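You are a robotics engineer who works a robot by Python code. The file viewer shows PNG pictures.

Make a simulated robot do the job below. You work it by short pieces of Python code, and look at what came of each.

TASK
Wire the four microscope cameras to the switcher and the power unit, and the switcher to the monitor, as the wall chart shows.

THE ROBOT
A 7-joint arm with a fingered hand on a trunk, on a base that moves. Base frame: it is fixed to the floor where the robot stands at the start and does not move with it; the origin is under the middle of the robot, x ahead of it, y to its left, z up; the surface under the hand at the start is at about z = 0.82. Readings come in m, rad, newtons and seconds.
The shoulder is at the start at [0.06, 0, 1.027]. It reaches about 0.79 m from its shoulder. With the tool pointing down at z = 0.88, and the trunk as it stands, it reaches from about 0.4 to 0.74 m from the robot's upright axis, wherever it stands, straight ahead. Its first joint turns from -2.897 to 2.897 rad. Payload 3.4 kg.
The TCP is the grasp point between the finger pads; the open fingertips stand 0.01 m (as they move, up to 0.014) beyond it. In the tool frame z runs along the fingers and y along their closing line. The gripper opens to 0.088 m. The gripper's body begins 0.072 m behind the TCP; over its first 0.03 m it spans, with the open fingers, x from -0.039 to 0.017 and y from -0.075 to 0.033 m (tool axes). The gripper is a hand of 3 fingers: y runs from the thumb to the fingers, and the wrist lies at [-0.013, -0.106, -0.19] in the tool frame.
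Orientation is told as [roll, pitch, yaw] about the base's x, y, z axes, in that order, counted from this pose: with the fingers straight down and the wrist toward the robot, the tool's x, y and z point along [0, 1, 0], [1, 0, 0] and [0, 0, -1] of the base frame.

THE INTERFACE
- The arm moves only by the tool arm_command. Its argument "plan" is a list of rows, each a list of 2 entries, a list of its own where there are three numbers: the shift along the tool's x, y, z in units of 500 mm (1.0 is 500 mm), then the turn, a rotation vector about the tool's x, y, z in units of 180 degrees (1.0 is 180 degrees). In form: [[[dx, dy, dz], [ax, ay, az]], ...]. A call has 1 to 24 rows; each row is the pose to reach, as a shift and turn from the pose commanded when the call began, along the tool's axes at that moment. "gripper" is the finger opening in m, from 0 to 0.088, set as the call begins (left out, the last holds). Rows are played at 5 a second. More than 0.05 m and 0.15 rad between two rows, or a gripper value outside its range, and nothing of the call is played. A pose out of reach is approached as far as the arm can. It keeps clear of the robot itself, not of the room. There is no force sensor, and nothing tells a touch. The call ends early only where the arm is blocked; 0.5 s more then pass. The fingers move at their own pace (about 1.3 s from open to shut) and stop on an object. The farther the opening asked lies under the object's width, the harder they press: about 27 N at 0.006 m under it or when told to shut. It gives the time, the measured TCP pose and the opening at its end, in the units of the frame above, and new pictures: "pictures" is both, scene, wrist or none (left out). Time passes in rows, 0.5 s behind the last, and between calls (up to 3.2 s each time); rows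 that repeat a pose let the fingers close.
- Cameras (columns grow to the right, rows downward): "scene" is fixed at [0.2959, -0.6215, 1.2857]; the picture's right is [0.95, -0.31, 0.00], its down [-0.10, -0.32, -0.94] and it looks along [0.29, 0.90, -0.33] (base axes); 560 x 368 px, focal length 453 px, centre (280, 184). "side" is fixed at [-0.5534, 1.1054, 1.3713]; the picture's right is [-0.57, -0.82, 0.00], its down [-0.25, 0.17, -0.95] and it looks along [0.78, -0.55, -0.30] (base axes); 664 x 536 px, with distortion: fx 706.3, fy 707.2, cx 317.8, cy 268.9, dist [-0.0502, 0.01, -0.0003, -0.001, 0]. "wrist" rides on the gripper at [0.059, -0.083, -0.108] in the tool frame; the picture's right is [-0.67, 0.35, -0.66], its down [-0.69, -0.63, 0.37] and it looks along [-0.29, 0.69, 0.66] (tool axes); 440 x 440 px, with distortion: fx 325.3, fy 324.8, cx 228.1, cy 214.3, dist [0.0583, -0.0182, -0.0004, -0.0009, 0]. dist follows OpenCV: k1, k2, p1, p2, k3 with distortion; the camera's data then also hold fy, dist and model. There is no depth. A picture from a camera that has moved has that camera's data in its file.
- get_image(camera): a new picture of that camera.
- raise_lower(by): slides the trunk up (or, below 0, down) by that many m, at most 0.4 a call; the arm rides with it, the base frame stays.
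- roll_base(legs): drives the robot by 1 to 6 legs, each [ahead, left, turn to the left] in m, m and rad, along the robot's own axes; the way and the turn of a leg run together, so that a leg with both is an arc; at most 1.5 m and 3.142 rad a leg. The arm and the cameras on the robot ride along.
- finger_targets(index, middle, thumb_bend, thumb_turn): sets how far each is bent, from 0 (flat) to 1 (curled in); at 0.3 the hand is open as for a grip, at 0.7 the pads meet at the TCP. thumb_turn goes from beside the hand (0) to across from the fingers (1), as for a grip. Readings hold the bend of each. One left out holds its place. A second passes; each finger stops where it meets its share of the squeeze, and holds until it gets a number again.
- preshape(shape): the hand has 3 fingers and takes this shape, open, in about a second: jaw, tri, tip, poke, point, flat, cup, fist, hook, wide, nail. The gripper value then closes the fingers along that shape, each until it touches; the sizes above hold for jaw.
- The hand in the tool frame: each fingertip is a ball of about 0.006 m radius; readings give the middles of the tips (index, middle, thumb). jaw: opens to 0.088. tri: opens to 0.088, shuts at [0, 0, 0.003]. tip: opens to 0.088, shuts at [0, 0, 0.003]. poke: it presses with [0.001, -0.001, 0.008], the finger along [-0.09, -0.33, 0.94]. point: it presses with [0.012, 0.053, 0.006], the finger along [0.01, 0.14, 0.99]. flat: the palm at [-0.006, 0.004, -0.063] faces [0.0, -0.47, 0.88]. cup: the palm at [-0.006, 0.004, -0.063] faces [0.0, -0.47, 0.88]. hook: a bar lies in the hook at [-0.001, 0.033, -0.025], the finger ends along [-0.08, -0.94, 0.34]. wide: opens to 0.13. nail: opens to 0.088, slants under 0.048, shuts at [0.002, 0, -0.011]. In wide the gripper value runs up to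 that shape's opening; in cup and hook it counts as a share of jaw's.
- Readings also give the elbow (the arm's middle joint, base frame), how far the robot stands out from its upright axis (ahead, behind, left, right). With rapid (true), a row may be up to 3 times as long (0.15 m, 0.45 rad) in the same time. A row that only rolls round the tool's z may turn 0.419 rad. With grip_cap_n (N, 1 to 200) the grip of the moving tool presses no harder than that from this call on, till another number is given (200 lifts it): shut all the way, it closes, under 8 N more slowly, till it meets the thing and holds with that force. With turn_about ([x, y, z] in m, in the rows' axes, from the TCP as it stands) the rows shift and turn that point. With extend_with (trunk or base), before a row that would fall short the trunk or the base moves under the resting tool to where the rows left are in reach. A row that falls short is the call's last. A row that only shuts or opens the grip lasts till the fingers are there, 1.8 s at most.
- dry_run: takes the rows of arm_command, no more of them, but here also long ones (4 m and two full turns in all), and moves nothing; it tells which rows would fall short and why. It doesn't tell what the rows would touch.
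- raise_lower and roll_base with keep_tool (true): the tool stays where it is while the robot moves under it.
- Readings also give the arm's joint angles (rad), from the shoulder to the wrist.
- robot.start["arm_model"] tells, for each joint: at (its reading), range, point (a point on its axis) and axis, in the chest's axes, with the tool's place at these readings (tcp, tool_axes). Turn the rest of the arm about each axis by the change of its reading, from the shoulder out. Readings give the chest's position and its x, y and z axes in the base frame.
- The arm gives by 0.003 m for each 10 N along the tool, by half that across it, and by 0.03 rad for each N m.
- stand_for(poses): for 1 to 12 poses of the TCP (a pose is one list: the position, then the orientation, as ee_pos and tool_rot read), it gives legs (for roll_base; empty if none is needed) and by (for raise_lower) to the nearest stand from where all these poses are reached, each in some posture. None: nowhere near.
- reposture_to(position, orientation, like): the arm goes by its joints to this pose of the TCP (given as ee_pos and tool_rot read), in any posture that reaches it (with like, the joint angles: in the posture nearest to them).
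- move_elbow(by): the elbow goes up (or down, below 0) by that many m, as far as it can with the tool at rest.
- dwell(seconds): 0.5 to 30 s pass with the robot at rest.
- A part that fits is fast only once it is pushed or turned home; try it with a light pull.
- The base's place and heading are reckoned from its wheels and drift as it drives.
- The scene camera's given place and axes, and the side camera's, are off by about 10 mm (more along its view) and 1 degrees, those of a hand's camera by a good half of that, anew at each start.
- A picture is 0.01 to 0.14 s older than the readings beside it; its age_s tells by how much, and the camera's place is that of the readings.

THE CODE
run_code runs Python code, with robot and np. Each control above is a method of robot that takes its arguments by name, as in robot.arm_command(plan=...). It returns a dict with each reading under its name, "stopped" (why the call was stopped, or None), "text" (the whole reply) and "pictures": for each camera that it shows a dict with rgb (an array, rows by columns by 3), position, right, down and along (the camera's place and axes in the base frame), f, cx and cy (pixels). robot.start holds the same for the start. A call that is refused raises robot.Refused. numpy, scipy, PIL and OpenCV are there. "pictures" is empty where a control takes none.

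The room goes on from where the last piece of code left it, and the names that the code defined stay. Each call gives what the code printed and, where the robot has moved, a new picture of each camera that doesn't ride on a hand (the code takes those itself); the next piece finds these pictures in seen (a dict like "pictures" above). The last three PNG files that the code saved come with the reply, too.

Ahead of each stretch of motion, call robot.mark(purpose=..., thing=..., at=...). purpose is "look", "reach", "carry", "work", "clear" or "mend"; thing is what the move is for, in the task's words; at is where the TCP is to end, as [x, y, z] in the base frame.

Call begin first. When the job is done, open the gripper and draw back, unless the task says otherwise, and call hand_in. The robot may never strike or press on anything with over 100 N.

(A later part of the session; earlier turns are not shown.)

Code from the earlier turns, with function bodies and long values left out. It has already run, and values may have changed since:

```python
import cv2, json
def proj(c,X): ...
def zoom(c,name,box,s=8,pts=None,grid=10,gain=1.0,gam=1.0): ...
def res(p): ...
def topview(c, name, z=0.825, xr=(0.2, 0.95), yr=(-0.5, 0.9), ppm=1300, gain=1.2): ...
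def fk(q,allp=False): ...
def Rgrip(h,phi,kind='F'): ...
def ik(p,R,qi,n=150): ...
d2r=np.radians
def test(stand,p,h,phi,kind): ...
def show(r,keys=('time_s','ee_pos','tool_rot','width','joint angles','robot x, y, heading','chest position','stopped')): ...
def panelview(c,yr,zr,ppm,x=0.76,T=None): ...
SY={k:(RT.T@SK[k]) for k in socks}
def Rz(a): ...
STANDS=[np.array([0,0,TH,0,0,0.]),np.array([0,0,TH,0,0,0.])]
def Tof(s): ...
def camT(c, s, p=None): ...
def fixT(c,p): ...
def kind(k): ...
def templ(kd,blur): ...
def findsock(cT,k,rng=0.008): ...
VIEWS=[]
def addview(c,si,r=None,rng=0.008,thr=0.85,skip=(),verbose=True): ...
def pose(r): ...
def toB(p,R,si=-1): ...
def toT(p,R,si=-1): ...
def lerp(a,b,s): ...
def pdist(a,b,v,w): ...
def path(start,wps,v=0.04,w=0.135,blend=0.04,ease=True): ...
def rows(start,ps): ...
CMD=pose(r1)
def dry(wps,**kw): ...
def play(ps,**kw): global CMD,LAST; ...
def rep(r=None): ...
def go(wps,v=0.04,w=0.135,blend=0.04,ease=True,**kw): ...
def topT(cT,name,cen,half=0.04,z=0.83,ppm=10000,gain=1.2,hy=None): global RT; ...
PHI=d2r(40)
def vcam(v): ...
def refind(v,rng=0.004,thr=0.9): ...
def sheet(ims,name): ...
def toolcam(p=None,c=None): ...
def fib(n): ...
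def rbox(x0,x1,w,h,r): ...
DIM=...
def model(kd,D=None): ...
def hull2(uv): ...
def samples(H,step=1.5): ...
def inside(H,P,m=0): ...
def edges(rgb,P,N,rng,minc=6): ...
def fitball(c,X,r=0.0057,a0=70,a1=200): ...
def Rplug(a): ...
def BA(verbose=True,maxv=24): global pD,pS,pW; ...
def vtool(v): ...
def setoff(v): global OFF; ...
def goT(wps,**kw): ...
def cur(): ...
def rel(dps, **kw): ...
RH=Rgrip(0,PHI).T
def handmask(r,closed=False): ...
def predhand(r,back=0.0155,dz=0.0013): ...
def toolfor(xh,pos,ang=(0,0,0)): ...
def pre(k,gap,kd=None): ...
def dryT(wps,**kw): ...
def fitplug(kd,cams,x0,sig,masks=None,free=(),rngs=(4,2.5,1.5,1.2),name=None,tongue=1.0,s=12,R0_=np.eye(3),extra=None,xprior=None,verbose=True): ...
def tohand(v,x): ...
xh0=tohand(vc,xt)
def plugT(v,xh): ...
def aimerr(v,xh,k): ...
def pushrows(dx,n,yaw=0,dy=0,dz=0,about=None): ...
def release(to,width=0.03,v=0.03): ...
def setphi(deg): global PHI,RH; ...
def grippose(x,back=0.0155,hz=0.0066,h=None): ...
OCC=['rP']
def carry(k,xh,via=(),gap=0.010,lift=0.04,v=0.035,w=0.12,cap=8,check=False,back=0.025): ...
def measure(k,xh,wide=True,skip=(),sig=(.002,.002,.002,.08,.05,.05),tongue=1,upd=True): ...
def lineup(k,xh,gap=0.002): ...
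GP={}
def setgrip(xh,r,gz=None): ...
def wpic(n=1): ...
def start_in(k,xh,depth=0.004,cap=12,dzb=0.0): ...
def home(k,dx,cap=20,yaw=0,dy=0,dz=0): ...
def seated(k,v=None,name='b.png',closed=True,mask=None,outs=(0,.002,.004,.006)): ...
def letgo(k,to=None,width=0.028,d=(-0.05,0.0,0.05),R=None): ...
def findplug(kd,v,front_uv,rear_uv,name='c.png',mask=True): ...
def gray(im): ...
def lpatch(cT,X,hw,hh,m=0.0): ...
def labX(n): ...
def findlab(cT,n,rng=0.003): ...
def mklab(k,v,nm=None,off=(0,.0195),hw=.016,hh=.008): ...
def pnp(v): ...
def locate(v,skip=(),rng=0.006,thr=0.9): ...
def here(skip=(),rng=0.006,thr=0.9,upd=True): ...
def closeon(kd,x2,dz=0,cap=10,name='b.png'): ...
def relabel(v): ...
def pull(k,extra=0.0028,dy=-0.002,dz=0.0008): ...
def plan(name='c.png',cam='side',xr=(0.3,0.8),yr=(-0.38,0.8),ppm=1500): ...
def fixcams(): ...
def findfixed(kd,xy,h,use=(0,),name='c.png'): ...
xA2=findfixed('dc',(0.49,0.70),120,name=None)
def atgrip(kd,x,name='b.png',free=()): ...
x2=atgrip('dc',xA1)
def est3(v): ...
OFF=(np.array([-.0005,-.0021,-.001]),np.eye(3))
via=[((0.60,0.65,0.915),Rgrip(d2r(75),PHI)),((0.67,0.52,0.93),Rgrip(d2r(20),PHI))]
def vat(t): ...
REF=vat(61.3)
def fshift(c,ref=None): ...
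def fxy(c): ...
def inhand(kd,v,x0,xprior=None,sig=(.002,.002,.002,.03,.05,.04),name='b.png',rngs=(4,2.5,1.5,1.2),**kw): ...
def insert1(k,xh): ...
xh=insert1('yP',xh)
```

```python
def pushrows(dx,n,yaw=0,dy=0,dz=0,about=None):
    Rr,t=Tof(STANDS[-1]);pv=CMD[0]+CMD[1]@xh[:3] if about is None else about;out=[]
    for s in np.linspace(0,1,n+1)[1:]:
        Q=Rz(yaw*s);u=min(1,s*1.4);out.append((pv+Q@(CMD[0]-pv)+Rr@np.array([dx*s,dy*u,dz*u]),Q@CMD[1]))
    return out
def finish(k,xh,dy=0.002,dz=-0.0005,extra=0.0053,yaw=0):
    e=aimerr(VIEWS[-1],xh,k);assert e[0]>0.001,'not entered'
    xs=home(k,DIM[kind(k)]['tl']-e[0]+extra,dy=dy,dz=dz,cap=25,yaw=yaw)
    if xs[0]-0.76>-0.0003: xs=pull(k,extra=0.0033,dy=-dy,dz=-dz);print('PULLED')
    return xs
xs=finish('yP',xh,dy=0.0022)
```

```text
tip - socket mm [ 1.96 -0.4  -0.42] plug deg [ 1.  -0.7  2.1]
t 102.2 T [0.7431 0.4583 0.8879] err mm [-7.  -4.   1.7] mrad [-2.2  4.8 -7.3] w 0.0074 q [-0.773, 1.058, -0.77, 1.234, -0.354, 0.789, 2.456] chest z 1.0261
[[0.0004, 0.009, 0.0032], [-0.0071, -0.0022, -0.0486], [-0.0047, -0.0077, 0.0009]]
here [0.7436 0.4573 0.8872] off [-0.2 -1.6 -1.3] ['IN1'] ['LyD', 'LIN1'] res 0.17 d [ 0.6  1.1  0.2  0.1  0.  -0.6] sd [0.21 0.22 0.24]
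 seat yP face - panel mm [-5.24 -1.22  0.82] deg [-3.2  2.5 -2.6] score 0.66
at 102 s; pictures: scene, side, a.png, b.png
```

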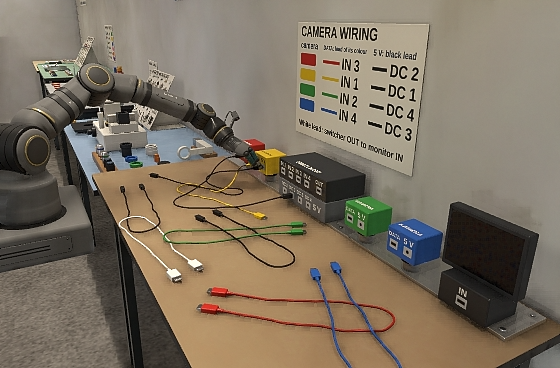

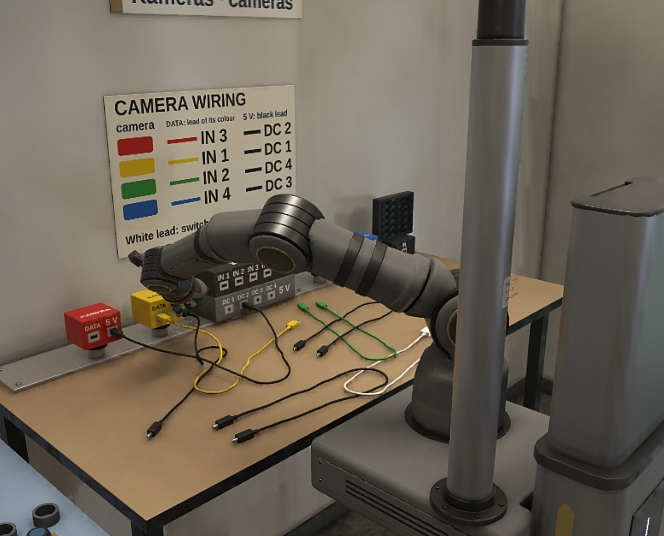

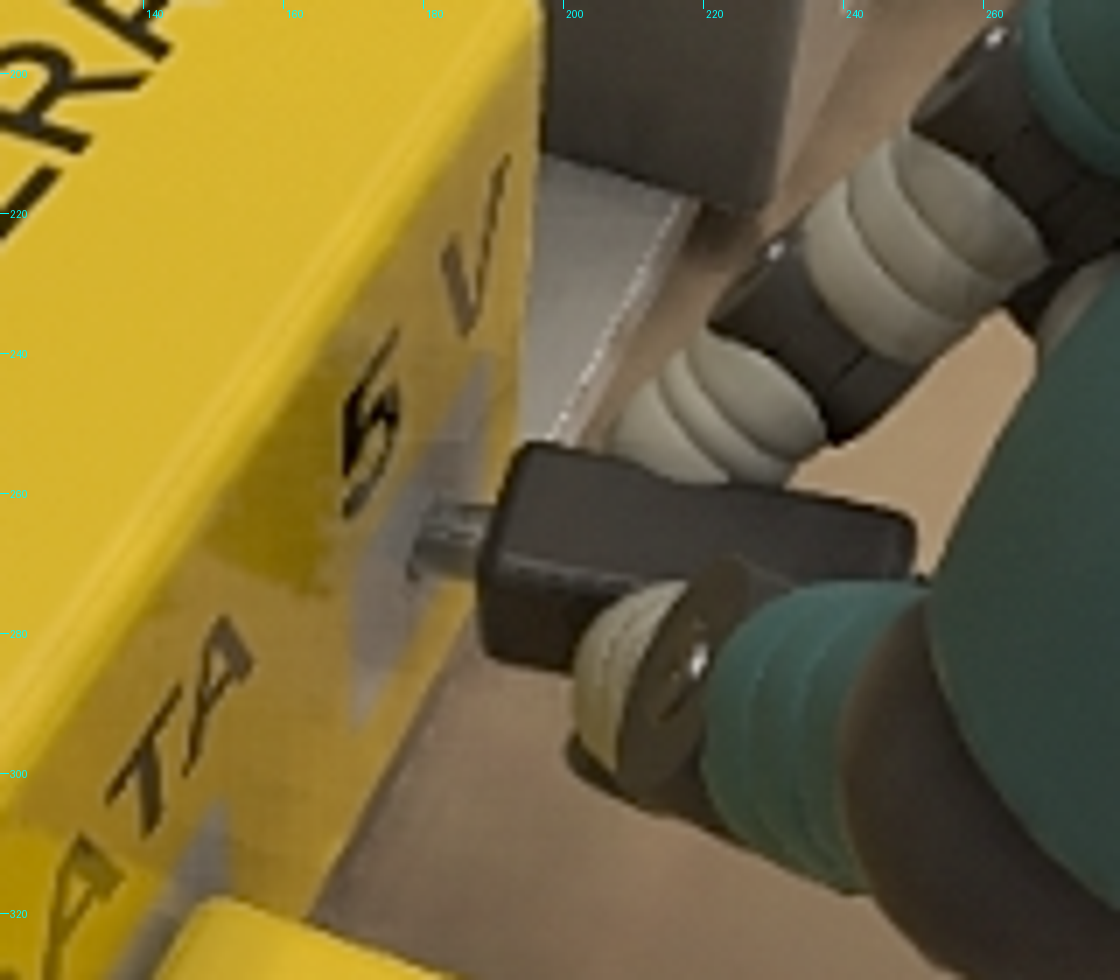

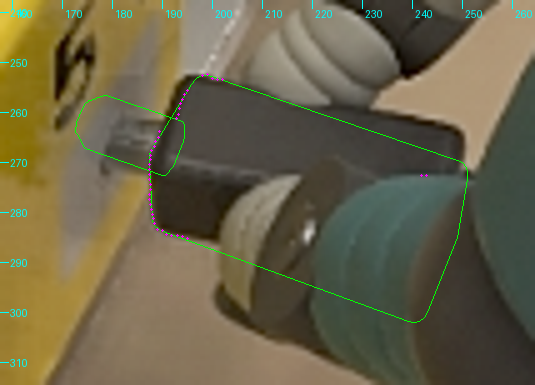

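```python
xs=home('yP',-0.0015,dy=0.0015,dz=-0.001,cap=25)
v=VIEWS[-1];p,R=vtool(v);print(((p+np.array(v['r']['fingertips'])[[0,2]]@R.T-SY['yP'])*1e3).round(1))
```

```text
t 103.1 T [0.7455 0.4609 0.8859] err mm [-3.1 -2.9  0.7] mrad [-2.3  2.8 -4.2] w 0.0074 q [-0.775, 1.061, -0.77, 1.229, -0.353, 0.787, 2.457] chest z 1.026
[[0.0004, 0.009, 0.0032], [-0.0071, -0.0022, -0.0486], [-0.0003, -0.0087, 0.0003]]
here [0.7456 0.4596 0.8859] off [-0.2 -1.6 -1.3] ['IN1'] ['LyD', 'LIN1'] res 0.31 d [ 0.7  0.  -0.1 -0.3 -0.2 -0.1] sd [0.2  0.21 0.24]
 seat yP face - panel mm [-0.13  0.05  0.08] deg [-1.1  1.3 -1.6] score 1.0
[[-12.3  -8.4   1.7]
 [-14.2   9.4   2.7]]
at 103 s; pictures: scene, side, a.png, b.png
```

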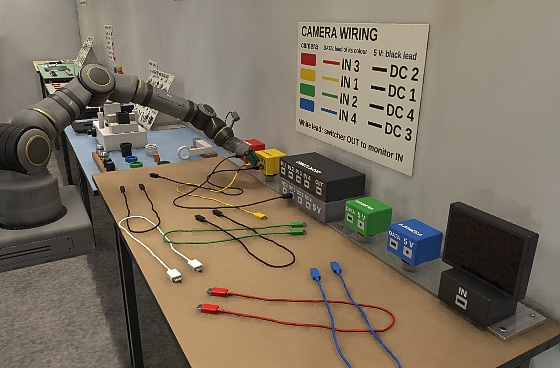

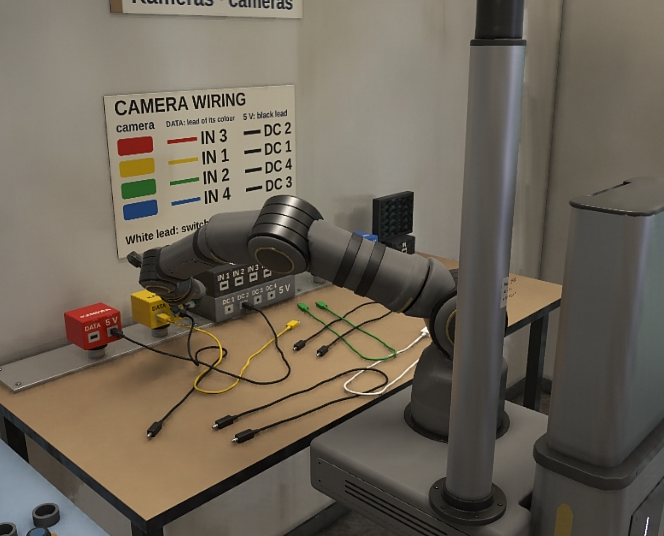

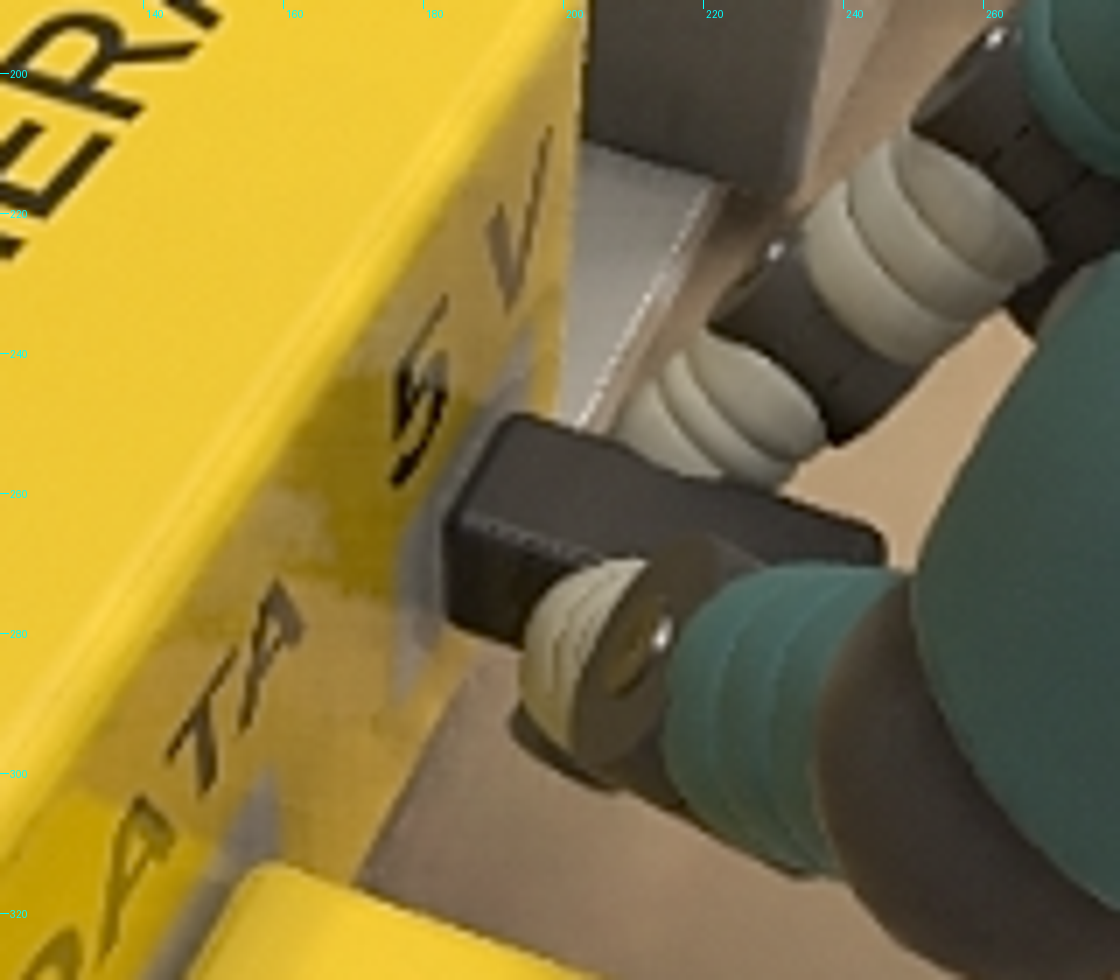

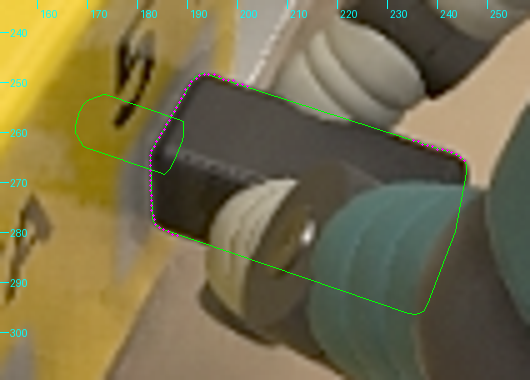

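```python
xs=pull('yP',extra=0.0033,dy=-0.0022,dz=0.0005)
if xs[0]-0.76>-0.0006:
    v=letgo('yP',width=0.024,d=(-0.08,0.05,0.075),R=Rgrip(d2r(25),PHI))
    plan(yr=(0.0,0.8),ppm=2200)
```

```text
t 104.1 T [0.7427 0.46   0.8852] err mm [ 0.1 -1.6 -0.5] mrad [-1.3  1.8  2.8] w 0.0084 q [-0.791, 1.047, -0.777, 1.267, -0.36, 0.763, 2.466] chest z 1.0267
[[0.0004, 0.009, 0.0032], [-0.0071, -0.0022, -0.0486], [0.0015, -0.0098, 0.0016]]
here [0.7431 0.4593 0.885 ] off [-0.2 -1.6 -1.3] ['IN1'] ['LyD', 'LIN1'] res 0.32 d [ 1.  -0.3 -0.7 -0.3 -0.4  0. ] sd [0.21 0.22 0.25]
 seat yP face - panel mm [-0.27  0.44  0.26] deg [-3.3 -0.6  1.6] score 1.0
t 106.9 T [0.6604 0.5109 0.9601] err mm [-2.1 -0.7 -0.6] mrad [-2.7  1.4 -1.7] w 0.0244 q [-1.272, 0.569, -1.073, 1.936, -0.651, 0.281, 2.421] chest z 1.0267
here [0.6624 0.51   0.9593] off [-0.1 -1.6 -1.4] ['IN1', 'IN2', 'IN3', 'IN4', 'OUT', 'gD', 'gP'] ['LyD', 'LyP', 'LIN1', 'LIN2', 'LIN3', 'LIN4', 'LOUT', 'LDC1', 'LgP'] res 0.29 d [-0.1  1.2 -0.   0.1  0.1  0.2] sd [0.2  0.26 0.27]
 seat yP face - panel mm [-0.17  0.17 -0.17] deg [-3.1 -0.5  3.7] score 0.9
at 107 s; pictures: scene, side, a.png, b.png, c.png
```

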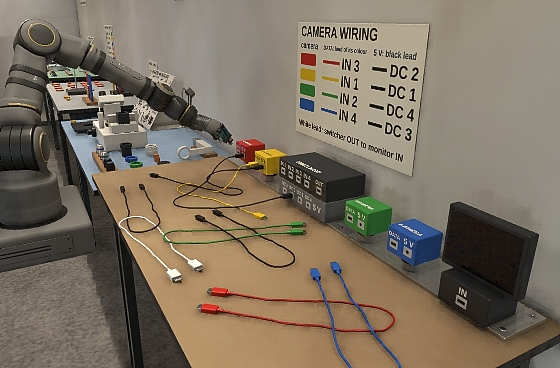

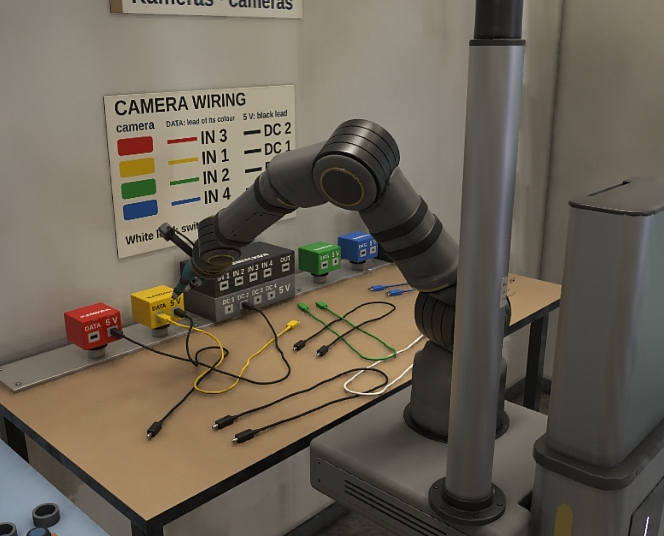

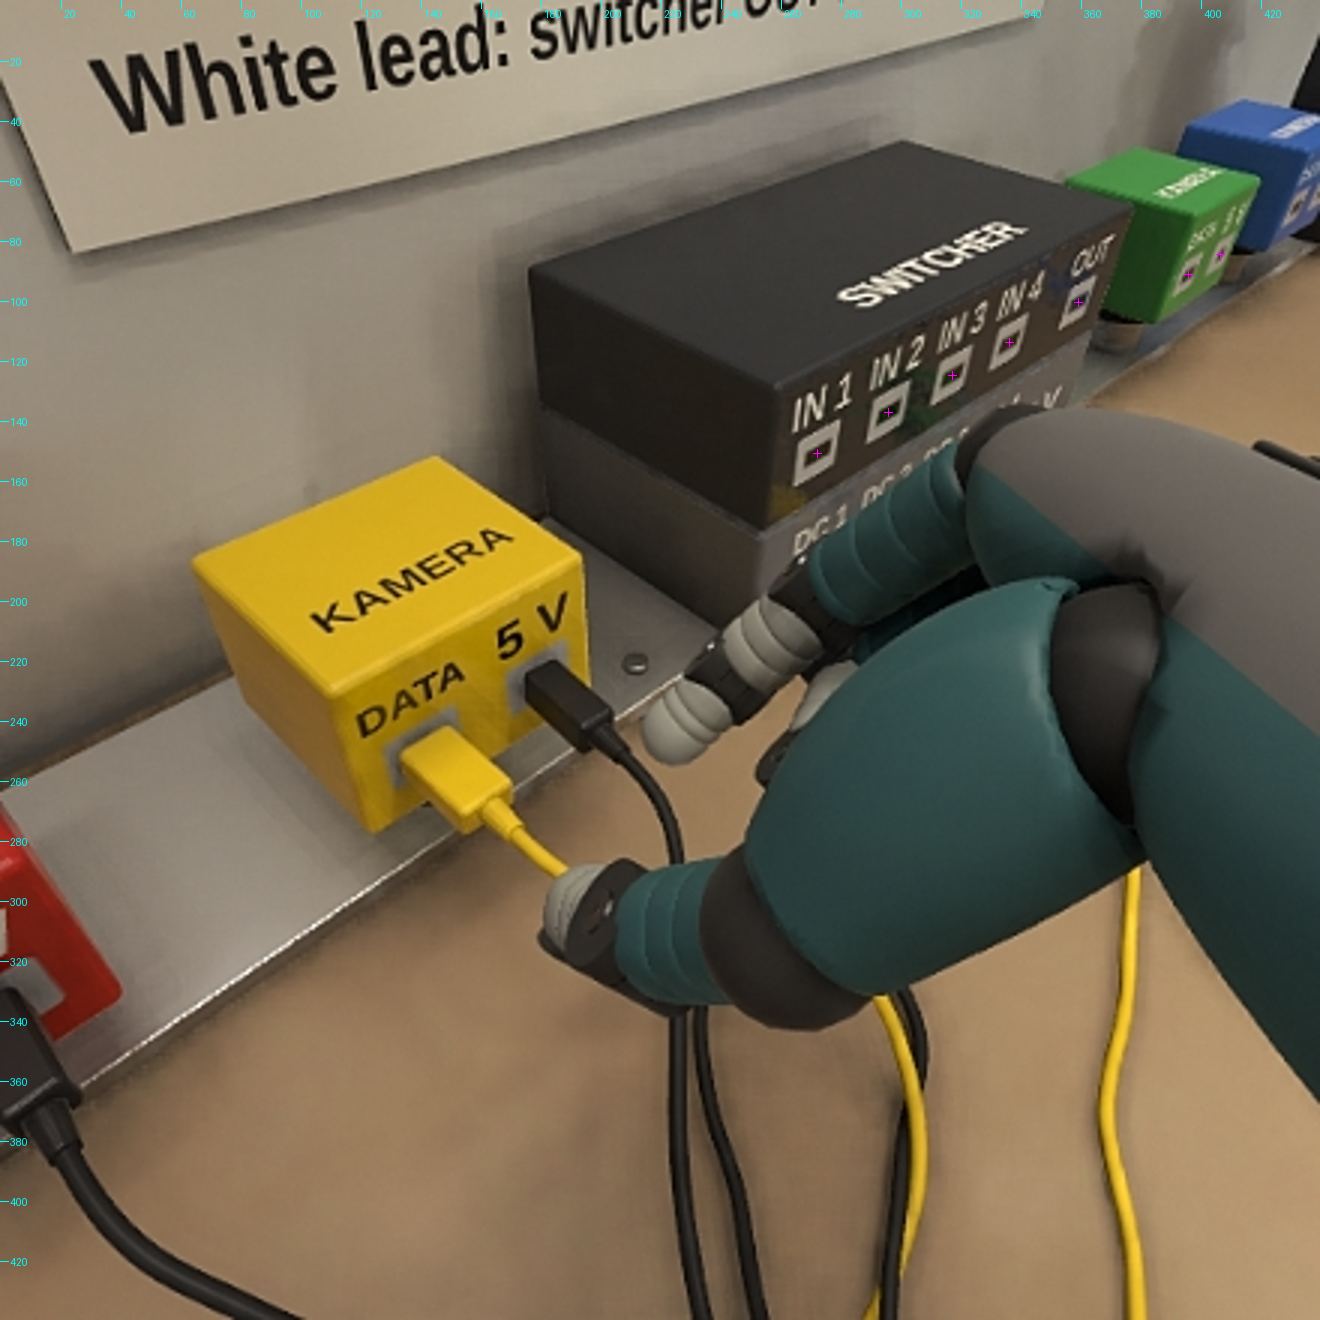

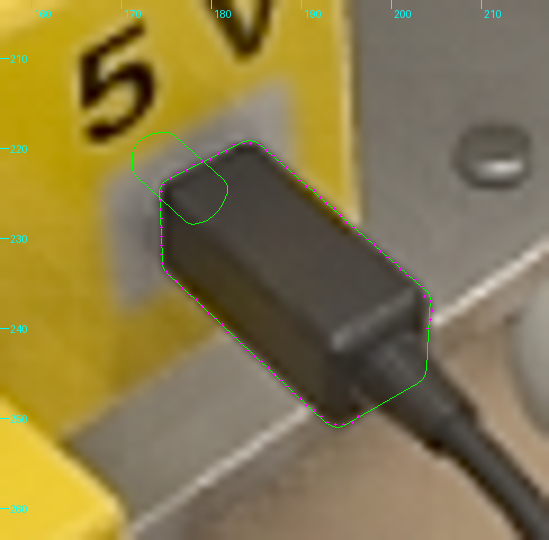

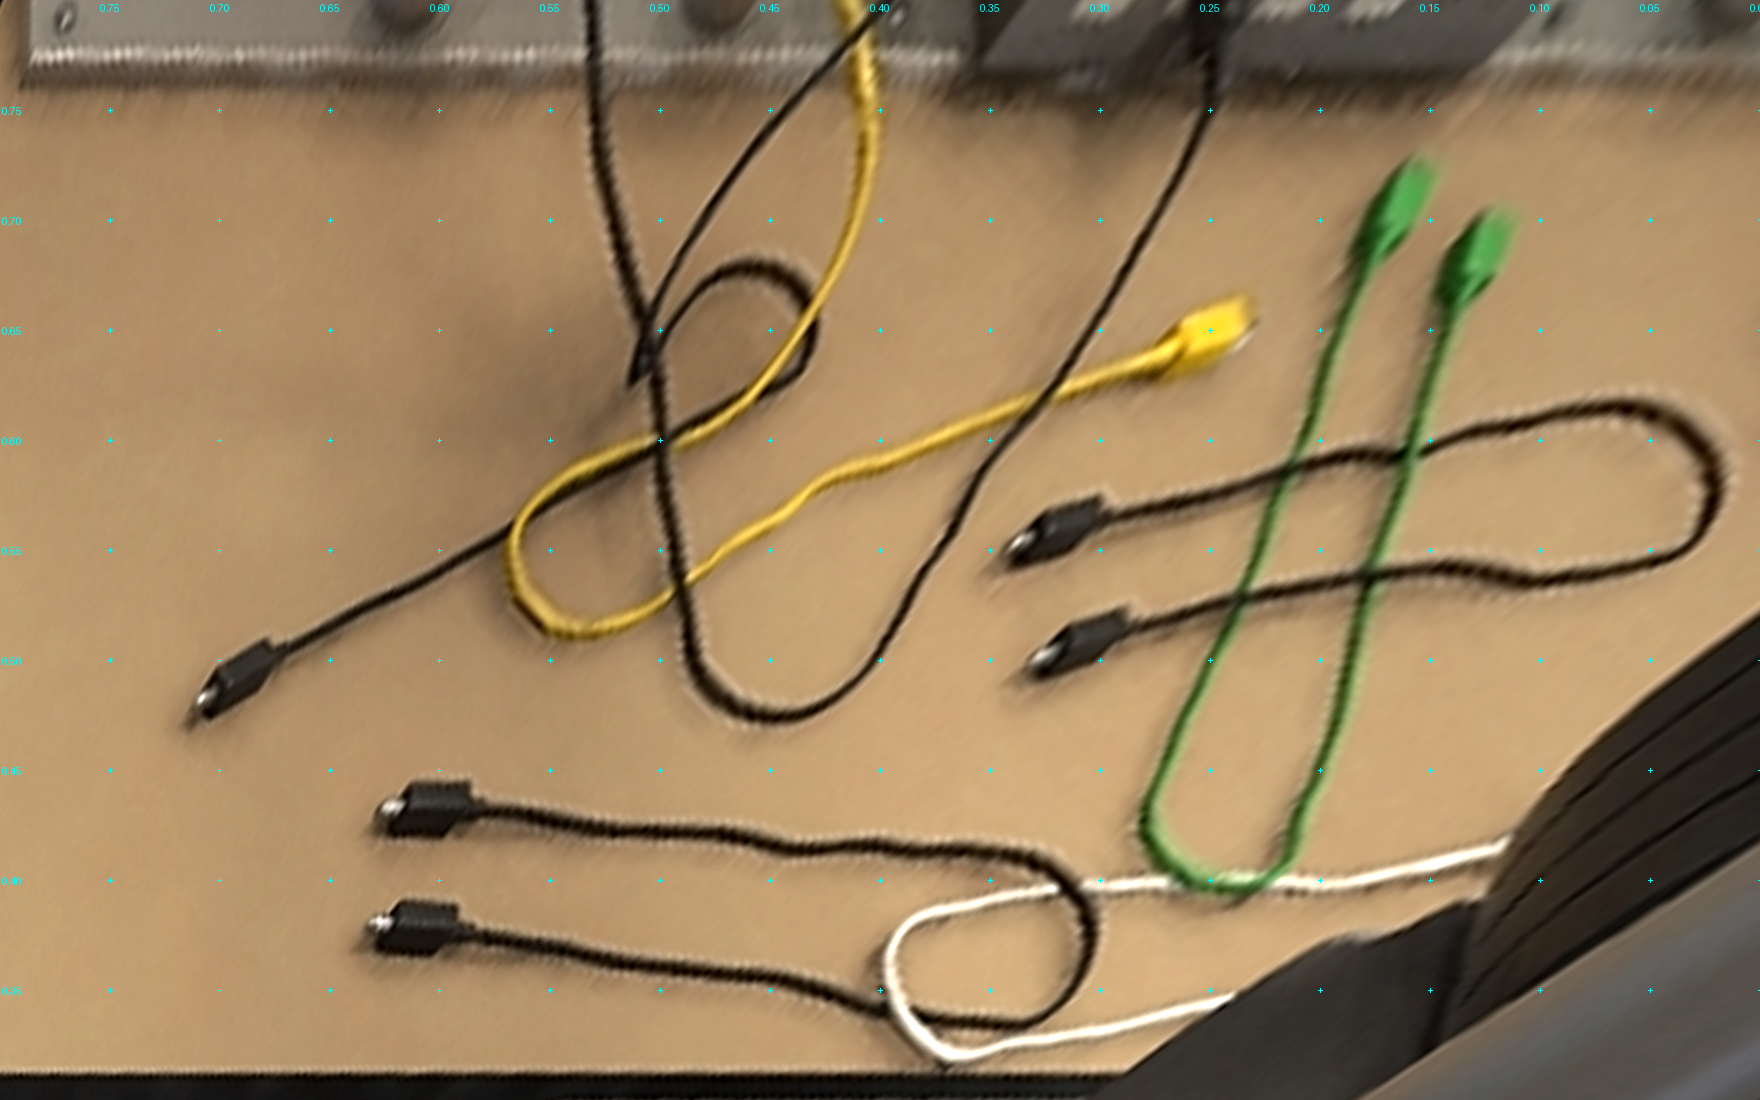

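```python
def reach(kd,x,thing,via=(),hz=0.0075,width=0.03,back=0.016,h=None,check=True,v=0.04,up=0.035):
    G=grippose(x,back,hz,h)
    wps=list(via)+[(G[0]+[0,0,up]-0.012*G[1][:,2],G[1]),G]
    if check: dryT(wps)
    robot.mark(purpose='reach',thing=thing,at=toB(*G)[0].tolist())
    ps=path(CMD,[toB(np.array(p)-OFF[0],OFF[1].T@R) for p,R in wps],v=v,blend=0.025)
    ps=ps[:-1]+[lerp(ps[-2],ps[-1],0.7),ps[-1]]
    r=play(ps,gripper=width);rep();return atgrip(kd,x)
OFF=(np.array([-.0012,-.0016,-.001]),np.eye(3))
x2=reach('dc',xA2,'black lead of the yellow camera, free end',via=[((0.57,0.62,0.94),Rgrip(d2r(80),PHI))])
```

```text
15 every row is in reach
fingertips at the last pose, as now bent (base frame): [[0.371, 0.784, 0.829], [0.378, 0.745, 0.856], [0.344, 0.759, 0.83]]
t 110.5 T [0.4926 0.6904 0.8301] err mm [-1.1 -0.2 -1.2] mrad [ 4.2 -1.1 -5.3] w 0.0291 q [-1.093, 0.84, -0.859, 2.08, -1.087, -1.192, 1.765] chest z 1.0272
here [0.493  0.6872 0.8304] off [-0.7 -3.3 -0.9] [] [] res 0 d [0. 0. 0. 0. 0. 0.] sd [0.8 0.8 0.8]
plug [0.4836 0.7007 0.8266] deg [121.6  -0.    0. ] {} sd [0.08 0.13 0.18] [0.2 0.1 0.1] n 166 med px 0.14
balls in plug frame [[-14.6, -22.0, 1.5], [-14.9, 21.1, 2.7]] height [7.4 8.6]
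 z by size - rest z, mm 0.54
at 111 s; pictures: scene, side, b.png
```

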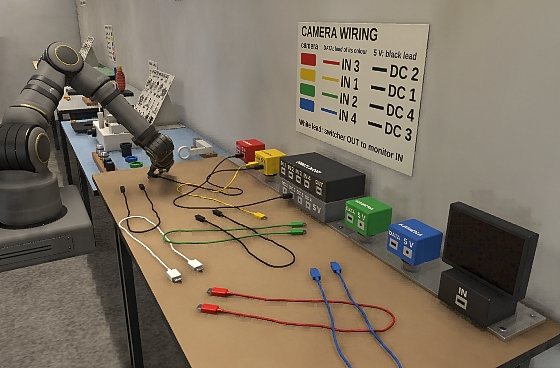

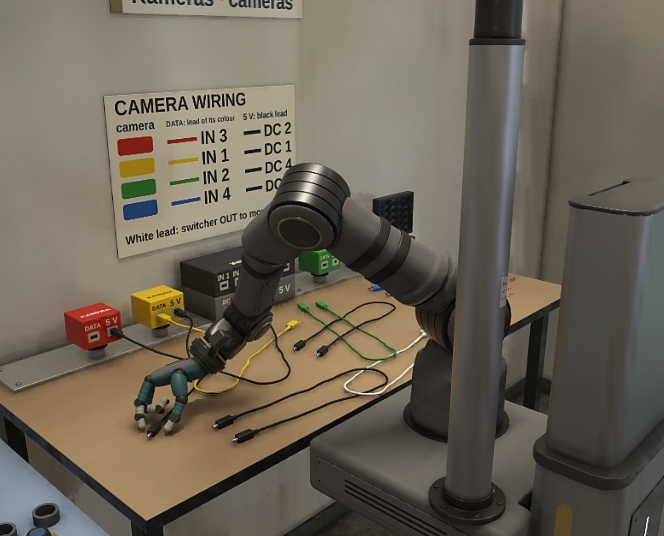

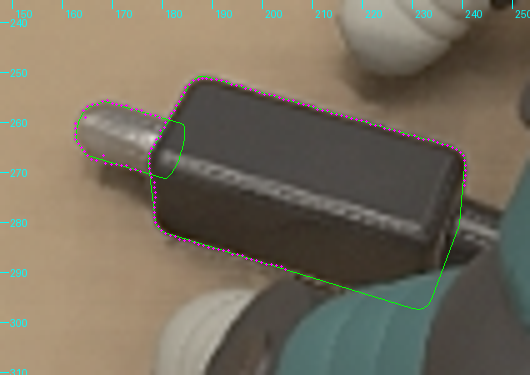

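```python
xh=closeon('dc',x2,dz=-0.0008,name=None)
OFF=(np.array([-.0005,-.0021,-.001]),np.eye(3))
via=[((0.55,0.60,0.90),Rgrip(d2r(80),PHI)),((0.60,0.46,0.91),Rgrip(d2r(35),PHI)),((0.665,0.345,0.89),Rgrip(d2r(5),PHI))]
carry('DC1',xh,via,check=True,lift=0.045)
r=carry('DC1',xh,via,lift=0.045,cap=10,back=0.02)
xh=measure('DC1',xh)
```

```text
t 112.3 T [0.4927 0.6897 0.8311] err mm [-1.  -0.9  0.6] mrad [ 0.7 -3.1 -5.3] w 0.01 q [-1.091, 0.841, -0.857, 2.08, -1.086, -1.19, 1.763] chest z 1.0272
[[0.001, 0.0078, 0.0033], [-0.0063, -0.0031, -0.0444], [-0.0002, -0.0133, 0.0018]] [5.1 0.  0.8]
here [0.4938 0.6881 0.829 ] off [-0.7 -3.3 -0.9] [] [] res 0 d [0. 0. 0. 0. 0. 0.] sd [0.8 0.8 0.8]
plug [0.4832 0.7    0.8266] deg [121.8  -0.1  -0.3] {} sd [0.07 0.12 0.14] [0.5 0.5 1.2] n 114 med px 0.16
 in hand [ 0.01   -0.0032  0.0123] [ 1.4 -0.1 -0.2] balls [[-13.0, -10.7, 0.6], [-14.4, 10.5, 1.0]] {'g': array([-0.0137,  0.    ,  0.0008]), 'z': np.float64(0.0025488519031785506)}
21 every row is in reach
fingertips at the last pose, as now bent (base frame): [[0.657, 0.448, 0.852], [0.618, 0.453, 0.882], [0.652, 0.469, 0.852]]
t 117.1 T [0.7251 0.3266 0.8543] err mm [-0.5 -0.7  0.6] mrad [-2.   3.5 -3.1] w 0.0086 q [-0.719, 1.077, -0.948, 1.58, -0.162, 0.3, 2.323] chest z 1.0266
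[[0.001, 0.0078, 0.0033], [-0.0067, -0.0019, -0.0492], [0.0012, -0.0125, 0.0022]] [1.7 0.  2.7]
here [0.7255 0.325  0.8532] off [-0.1 -2.3 -0.5] ['IN1', 'IN2', 'IN3', 'IN4', 'OUT', 'DC1', 'DC3', 'DC4'] ['LIN1', 'LIN2', 'LIN3', 'LIN4', 'LDC1', 'LDC2', 'LDC3', 'LDC4', 'L5V'] res 0.47 d [ 0.5 -0.3 -0.5  0.   0.3 -0.3] sd [0.1  0.08 0.1 ]
plug [ 0.0119 -0.0014  0.0113] deg [-4.9 -7.1  4.4] {} sd [0.12 0.17 0.24] [0.5 0.8 1.5] n 115 med px 0.14
 balls in plug [[-12.7, -10.2, 1.0], [-14.9, 10.0, 0.7]] y img -2.48 read -2.35 [0.95 0.96] prior res [-0.08]
 tip - socket mm [-9.04 -3.1   3.46] plug deg [-6.4 -6.7  4.5]
at 117 s; pictures: scene, side, b.png, a.png
```

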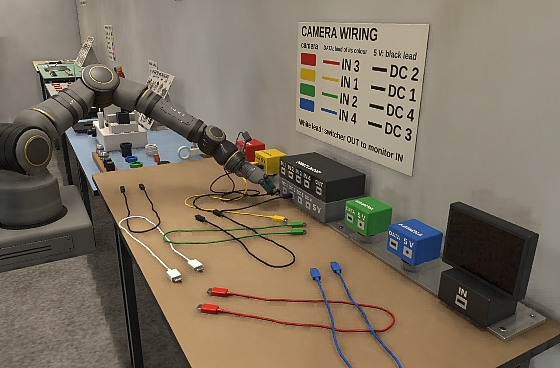

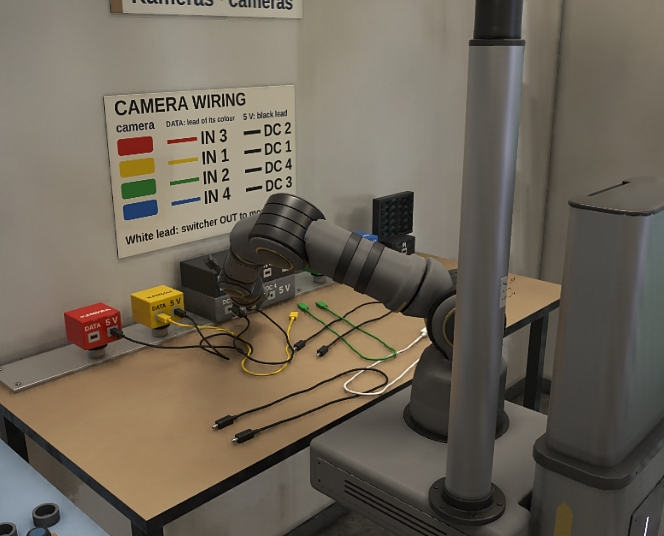

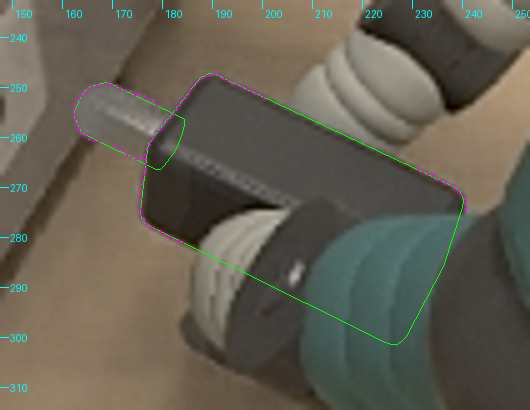

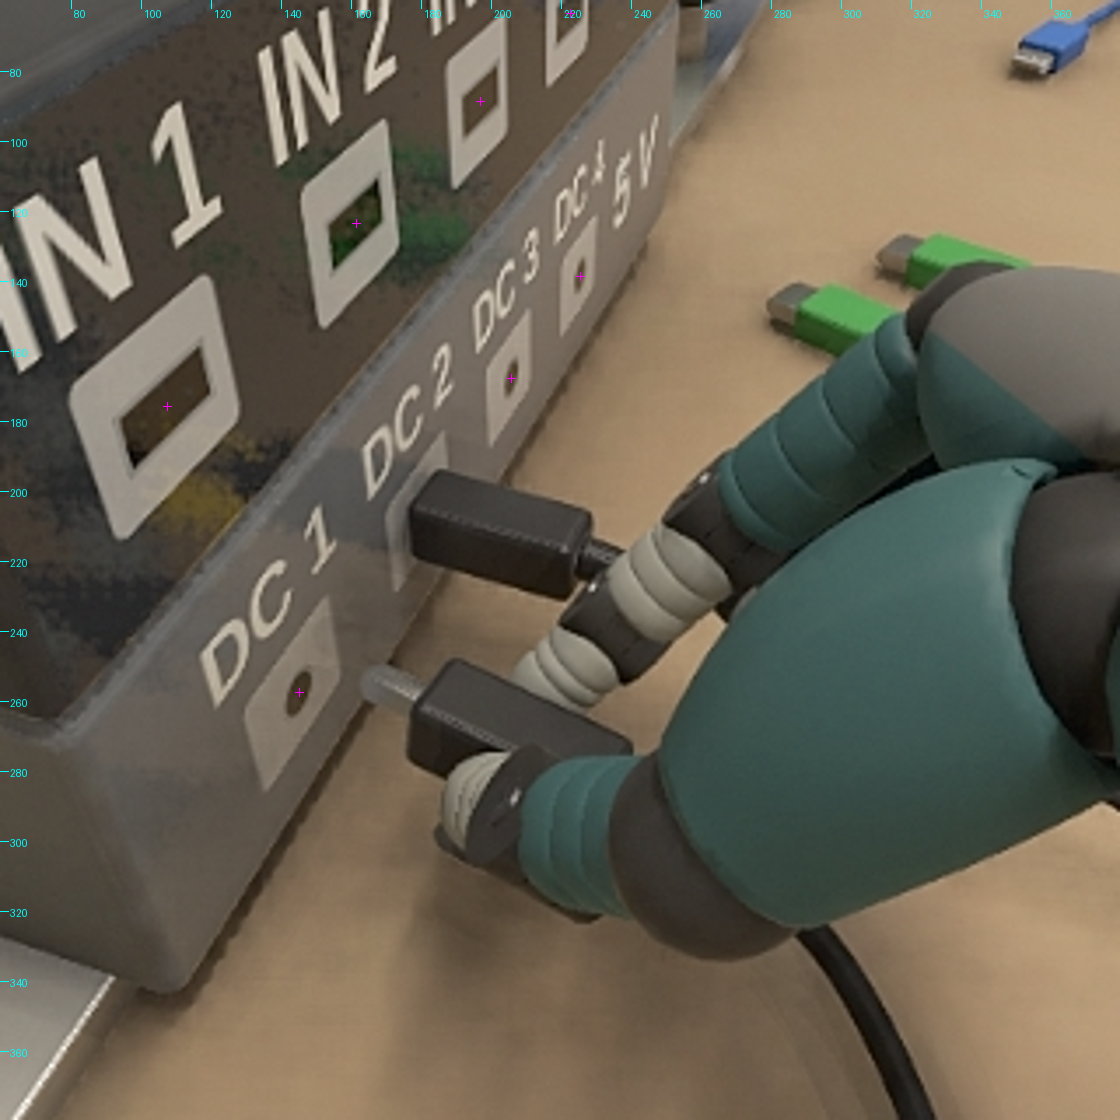

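```python
relabel(VIEWS[-1])
xh=insert1('DC1',xh)
```

```text
new LIN1 here [0.7254 0.325  0.8532] off [-0.1 -2.3 -0.5] ['IN1', 'IN2', 'IN3', 'IN4', 'OUT', 'DC1', 'DC3', 'DC4'] ['LIN1', 'LIN2', 'LIN3', 'LIN4', 'LDC1', 'LDC2', 'LDC3', 'LDC4', 'L5V'] res 0.47 d [ 0.4 -0.3 -0.5  0.   0.3 -0.3] sd [0.1  0.08 0.1 ]
plug [ 0.0119 -0.0014  0.0112] deg [-4.7 -7.4  5.7] {} sd [0.11 0.16 0.23] [0.5 0.7 1.6] n 115 med px 0.11
 balls in plug [[-12.7, -10.2, 1.3], [-14.8, 10.0, 0.5]] y img -2.48 read -2.35 [0.95 0.96] prior res [-0.05]
 tip - socket mm [-9.06 -3.02  3.59] plug deg [-6.2 -7.1  5.8]
t 118.8 T [0.7317 0.3254 0.8525] err mm [-1.2 -2.4 -1. ] mrad [-1.2  3.1 -4.6] w 0.0081 q [-0.654, 1.059, -0.892, 1.503, -0.234, 0.361, 2.162] chest z 1.0266
[[0.0007, 0.0085, 0.0037], [-0.0076, -0.0029, -0.0468], [0.0012, -0.0125, 0.0022]]
here [0.7326 0.3249 0.8524] off [-0.3 -2.9 -1.2] ['IN1', 'IN2', 'IN3', 'IN4', 'OUT', 'DC3', 'DC4'] ['LIN1', 'LIN2', 'LIN3', 'LIN4', 'LOUT', 'LDC1', 'LDC2', 'LDC3', 'LDC4', 'L5V'] res 0.56 d [ 0.1 -0.5 -0.3 -0.2 -0.4  0.2] sd [0.09 0.07 0.13]
plug [ 0.0118 -0.0014  0.0116] deg [-4.  -7.4  5.2] {} sd [0.1  0.15 0.22] [0.5 0.6 1.4] n 114 med px 0.11
 balls in plug [[-13.0, -10.7, 1.1], [-14.9, 10.2, 0.9]] y img -2.42 read -2.00 [0.92 0.97] prior res [-0.04]
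 tip - socket mm [-2.04 -0.65 -1.  ] plug deg [ 0.5  0.1 -0.3]
 tip - socket mm [-2.04 -0.65 -1.  ] plug deg [ 0.5  0.1 -0.3]
 tip - socket mm [-2.04 -0.65 -1.  ] plug deg [ 0.5  0.1 -0.3]
t 120.2 T [0.7377 0.3271 0.8542] err mm [-1.2 -1.3 -0.3] mrad [-1.1  3.1 -6.6] w 0.0071 q [-0.642, 1.066, -0.883, 1.473, -0.23, 0.38, 2.157] chest z 1.0266
[[0.0007, 0.0085, 0.0037], [-0.0071, -0.0015, -0.0486], [-0.0003, -0.0116, 0.002]]
here [0.7371 0.3259 0.8536] off [-0.3 -2.9 -1.2] ['IN1', 'IN2', 'IN3', 'IN4', 'OUT', 'DC3', 'DC4'] ['LIN1', 'LIN2', 'LIN3', 'LIN4', 'LOUT', 'LDC1', 'LDC2', 'LDC3', 'LDC4', 'L5V'] res 0.65 d [ 0.2 -0.7  0.1  0.4 -0.8  0.6] sd [0.09 0.07 0.14]
plug [ 0.0108 -0.0011  0.0115] deg [-4.9 -7.   5.4] {} sd [0.16 0.19 0.27] [0.7 1.  1.5] n 77 med px 0.11
 balls in plug [[-11.9, -10.5, 1.5], [-15.4, 9.4, 0.6]] y img -2.64 read -1.55 [0.92 0.94] prior res [-0.03]
 tip - socket mm [ 1.65 -0.2  -0.29] plug deg [-0.4  0.5 -0.3]
at 120 s; pictures: scene, side, b.png, a.png
```

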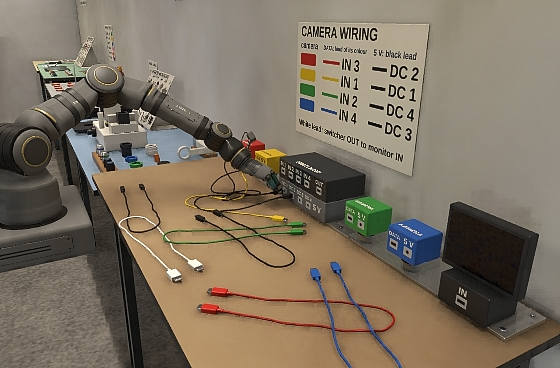

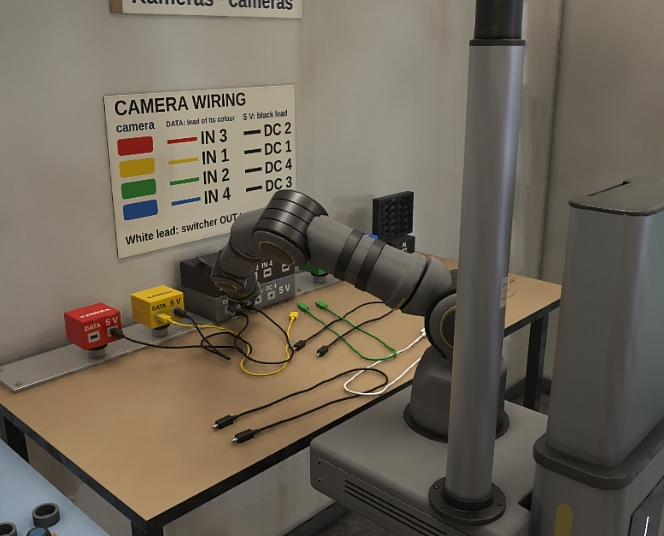

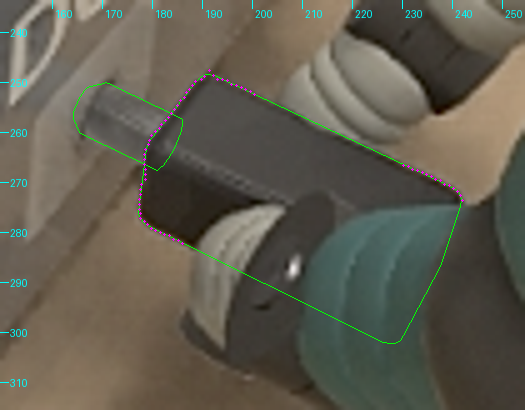

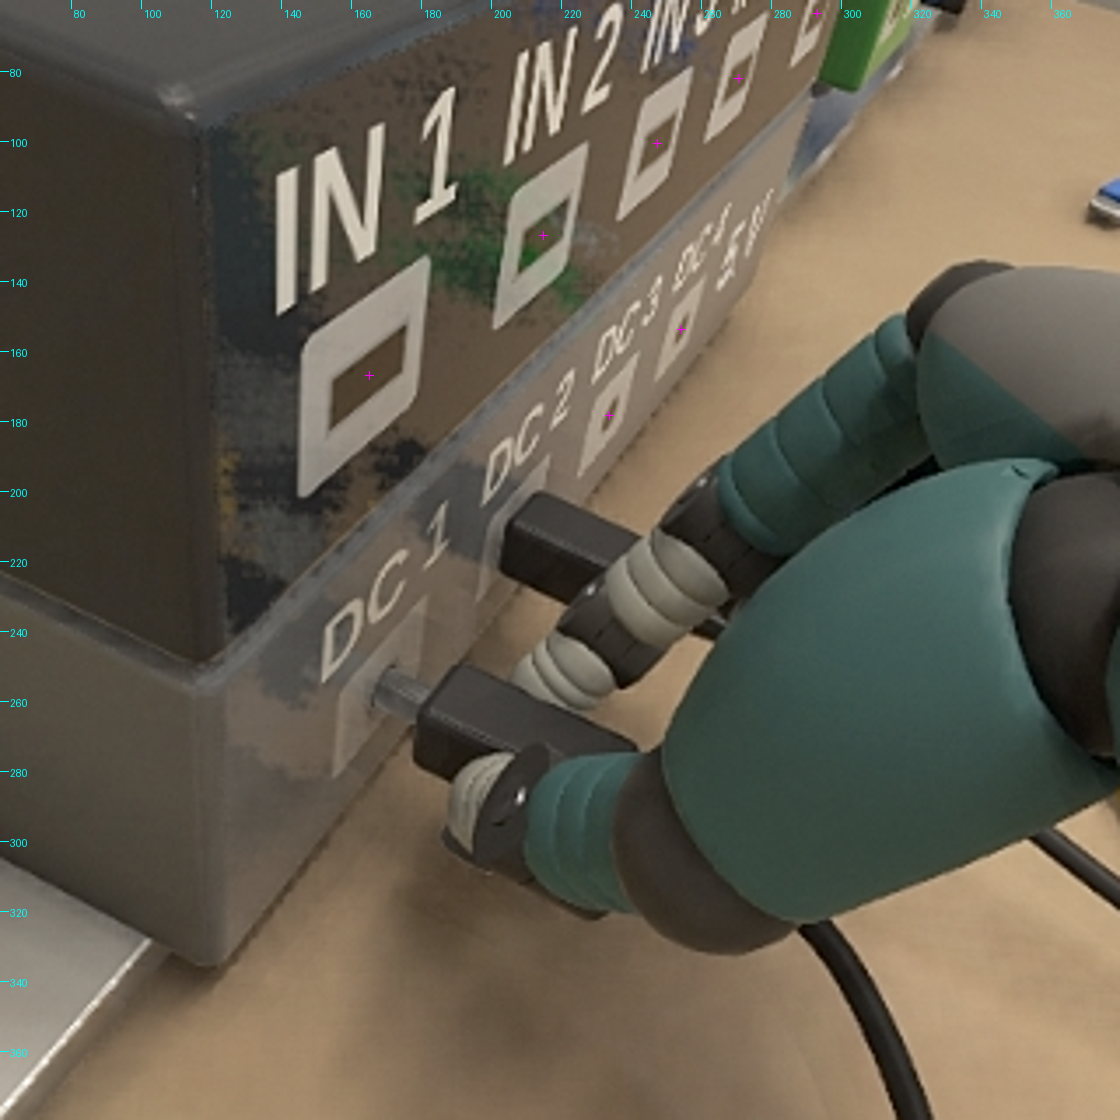

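```python
def home(k,dx,cap=22,yaw=0,dy=0,dz=0,n=None):
    n=n or int(np.clip(round(abs(dx)/0.0014),3,9))
    r=play(pushrows(dx,n,d2r(yaw),dy,dz),grip_cap_n=cap);rep();print(r['fingertips'])
    v=here(thr=0.9,skip=OCC+[k],upd=False);zoom(v['c'],'a.png',(120,190,280,330),6,pts=list(v['o'].values()),grid=20,gam=0.8)
    p,R=vtool(v);print(' tips - socket',((p+np.array(r['fingertips'])[[0,2]]@R.T-SY[k])*1e3).round(1).tolist());return seated(k)
def finish(k,xh,dy=0.0027,dz=-0.001,extra=0.0045,yaw=0):
    e=aimerr(VIEWS[-1],xh,k);assert e[0]>0.001,'not entered'
    xs=home(k,DIM[kind(k)]['tl']-e[0]+extra,dy=dy,dz=dz,yaw=yaw)
    if xs[0]-0.76>-0.0003: xs=pull(k,extra=0.0033,dy=-0.85*dy,dz=-0.7*dz);print('PULLED')
    return xs
xs=finish('DC1',xh)
```

```text
tip - socket mm [ 1.65 -0.2  -0.29] plug deg [-0.4  0.5 -0.3]
t 122.4 T [0.7431 0.3257 0.8566] err mm [-7.8 -5.4  3.1] mrad [ -3.5   7.9 -10.1] w 0.0066 q [-0.613, 1.082, -0.867, 1.417, -0.225, 0.412, 2.143] chest z 1.0255
[[0.0008, 0.0082, 0.0028], [-0.0071, -0.0015, -0.0486], [-0.0026, -0.0102, 0.0014]]
here [0.7439 0.3255 0.8544] off [-0.3 -2.9 -1.2] ['IN1', 'IN2', 'IN3', 'IN4', 'OUT', 'DC3', 'DC4'] ['LIN1', 'LIN2', 'LIN3', 'LIN4', 'LOUT', 'LDC1', 'LDC2', 'LDC3', 'LDC4'] res 0.24 d [ 0.6 -0.  -0.4 -0.4 -0.6 -0.3] sd [0.08 0.07 0.15]
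 tips - socket [[-13.3, -10.7, 3.0], [-18.3, 7.3, 0.6]]
 seat DC1 face - panel mm [-4.41 -0.97  0.74] deg [-4.9  1.6 -4.5] score 0.65
at 122 s; pictures: scene, side, a.png, b.png
```

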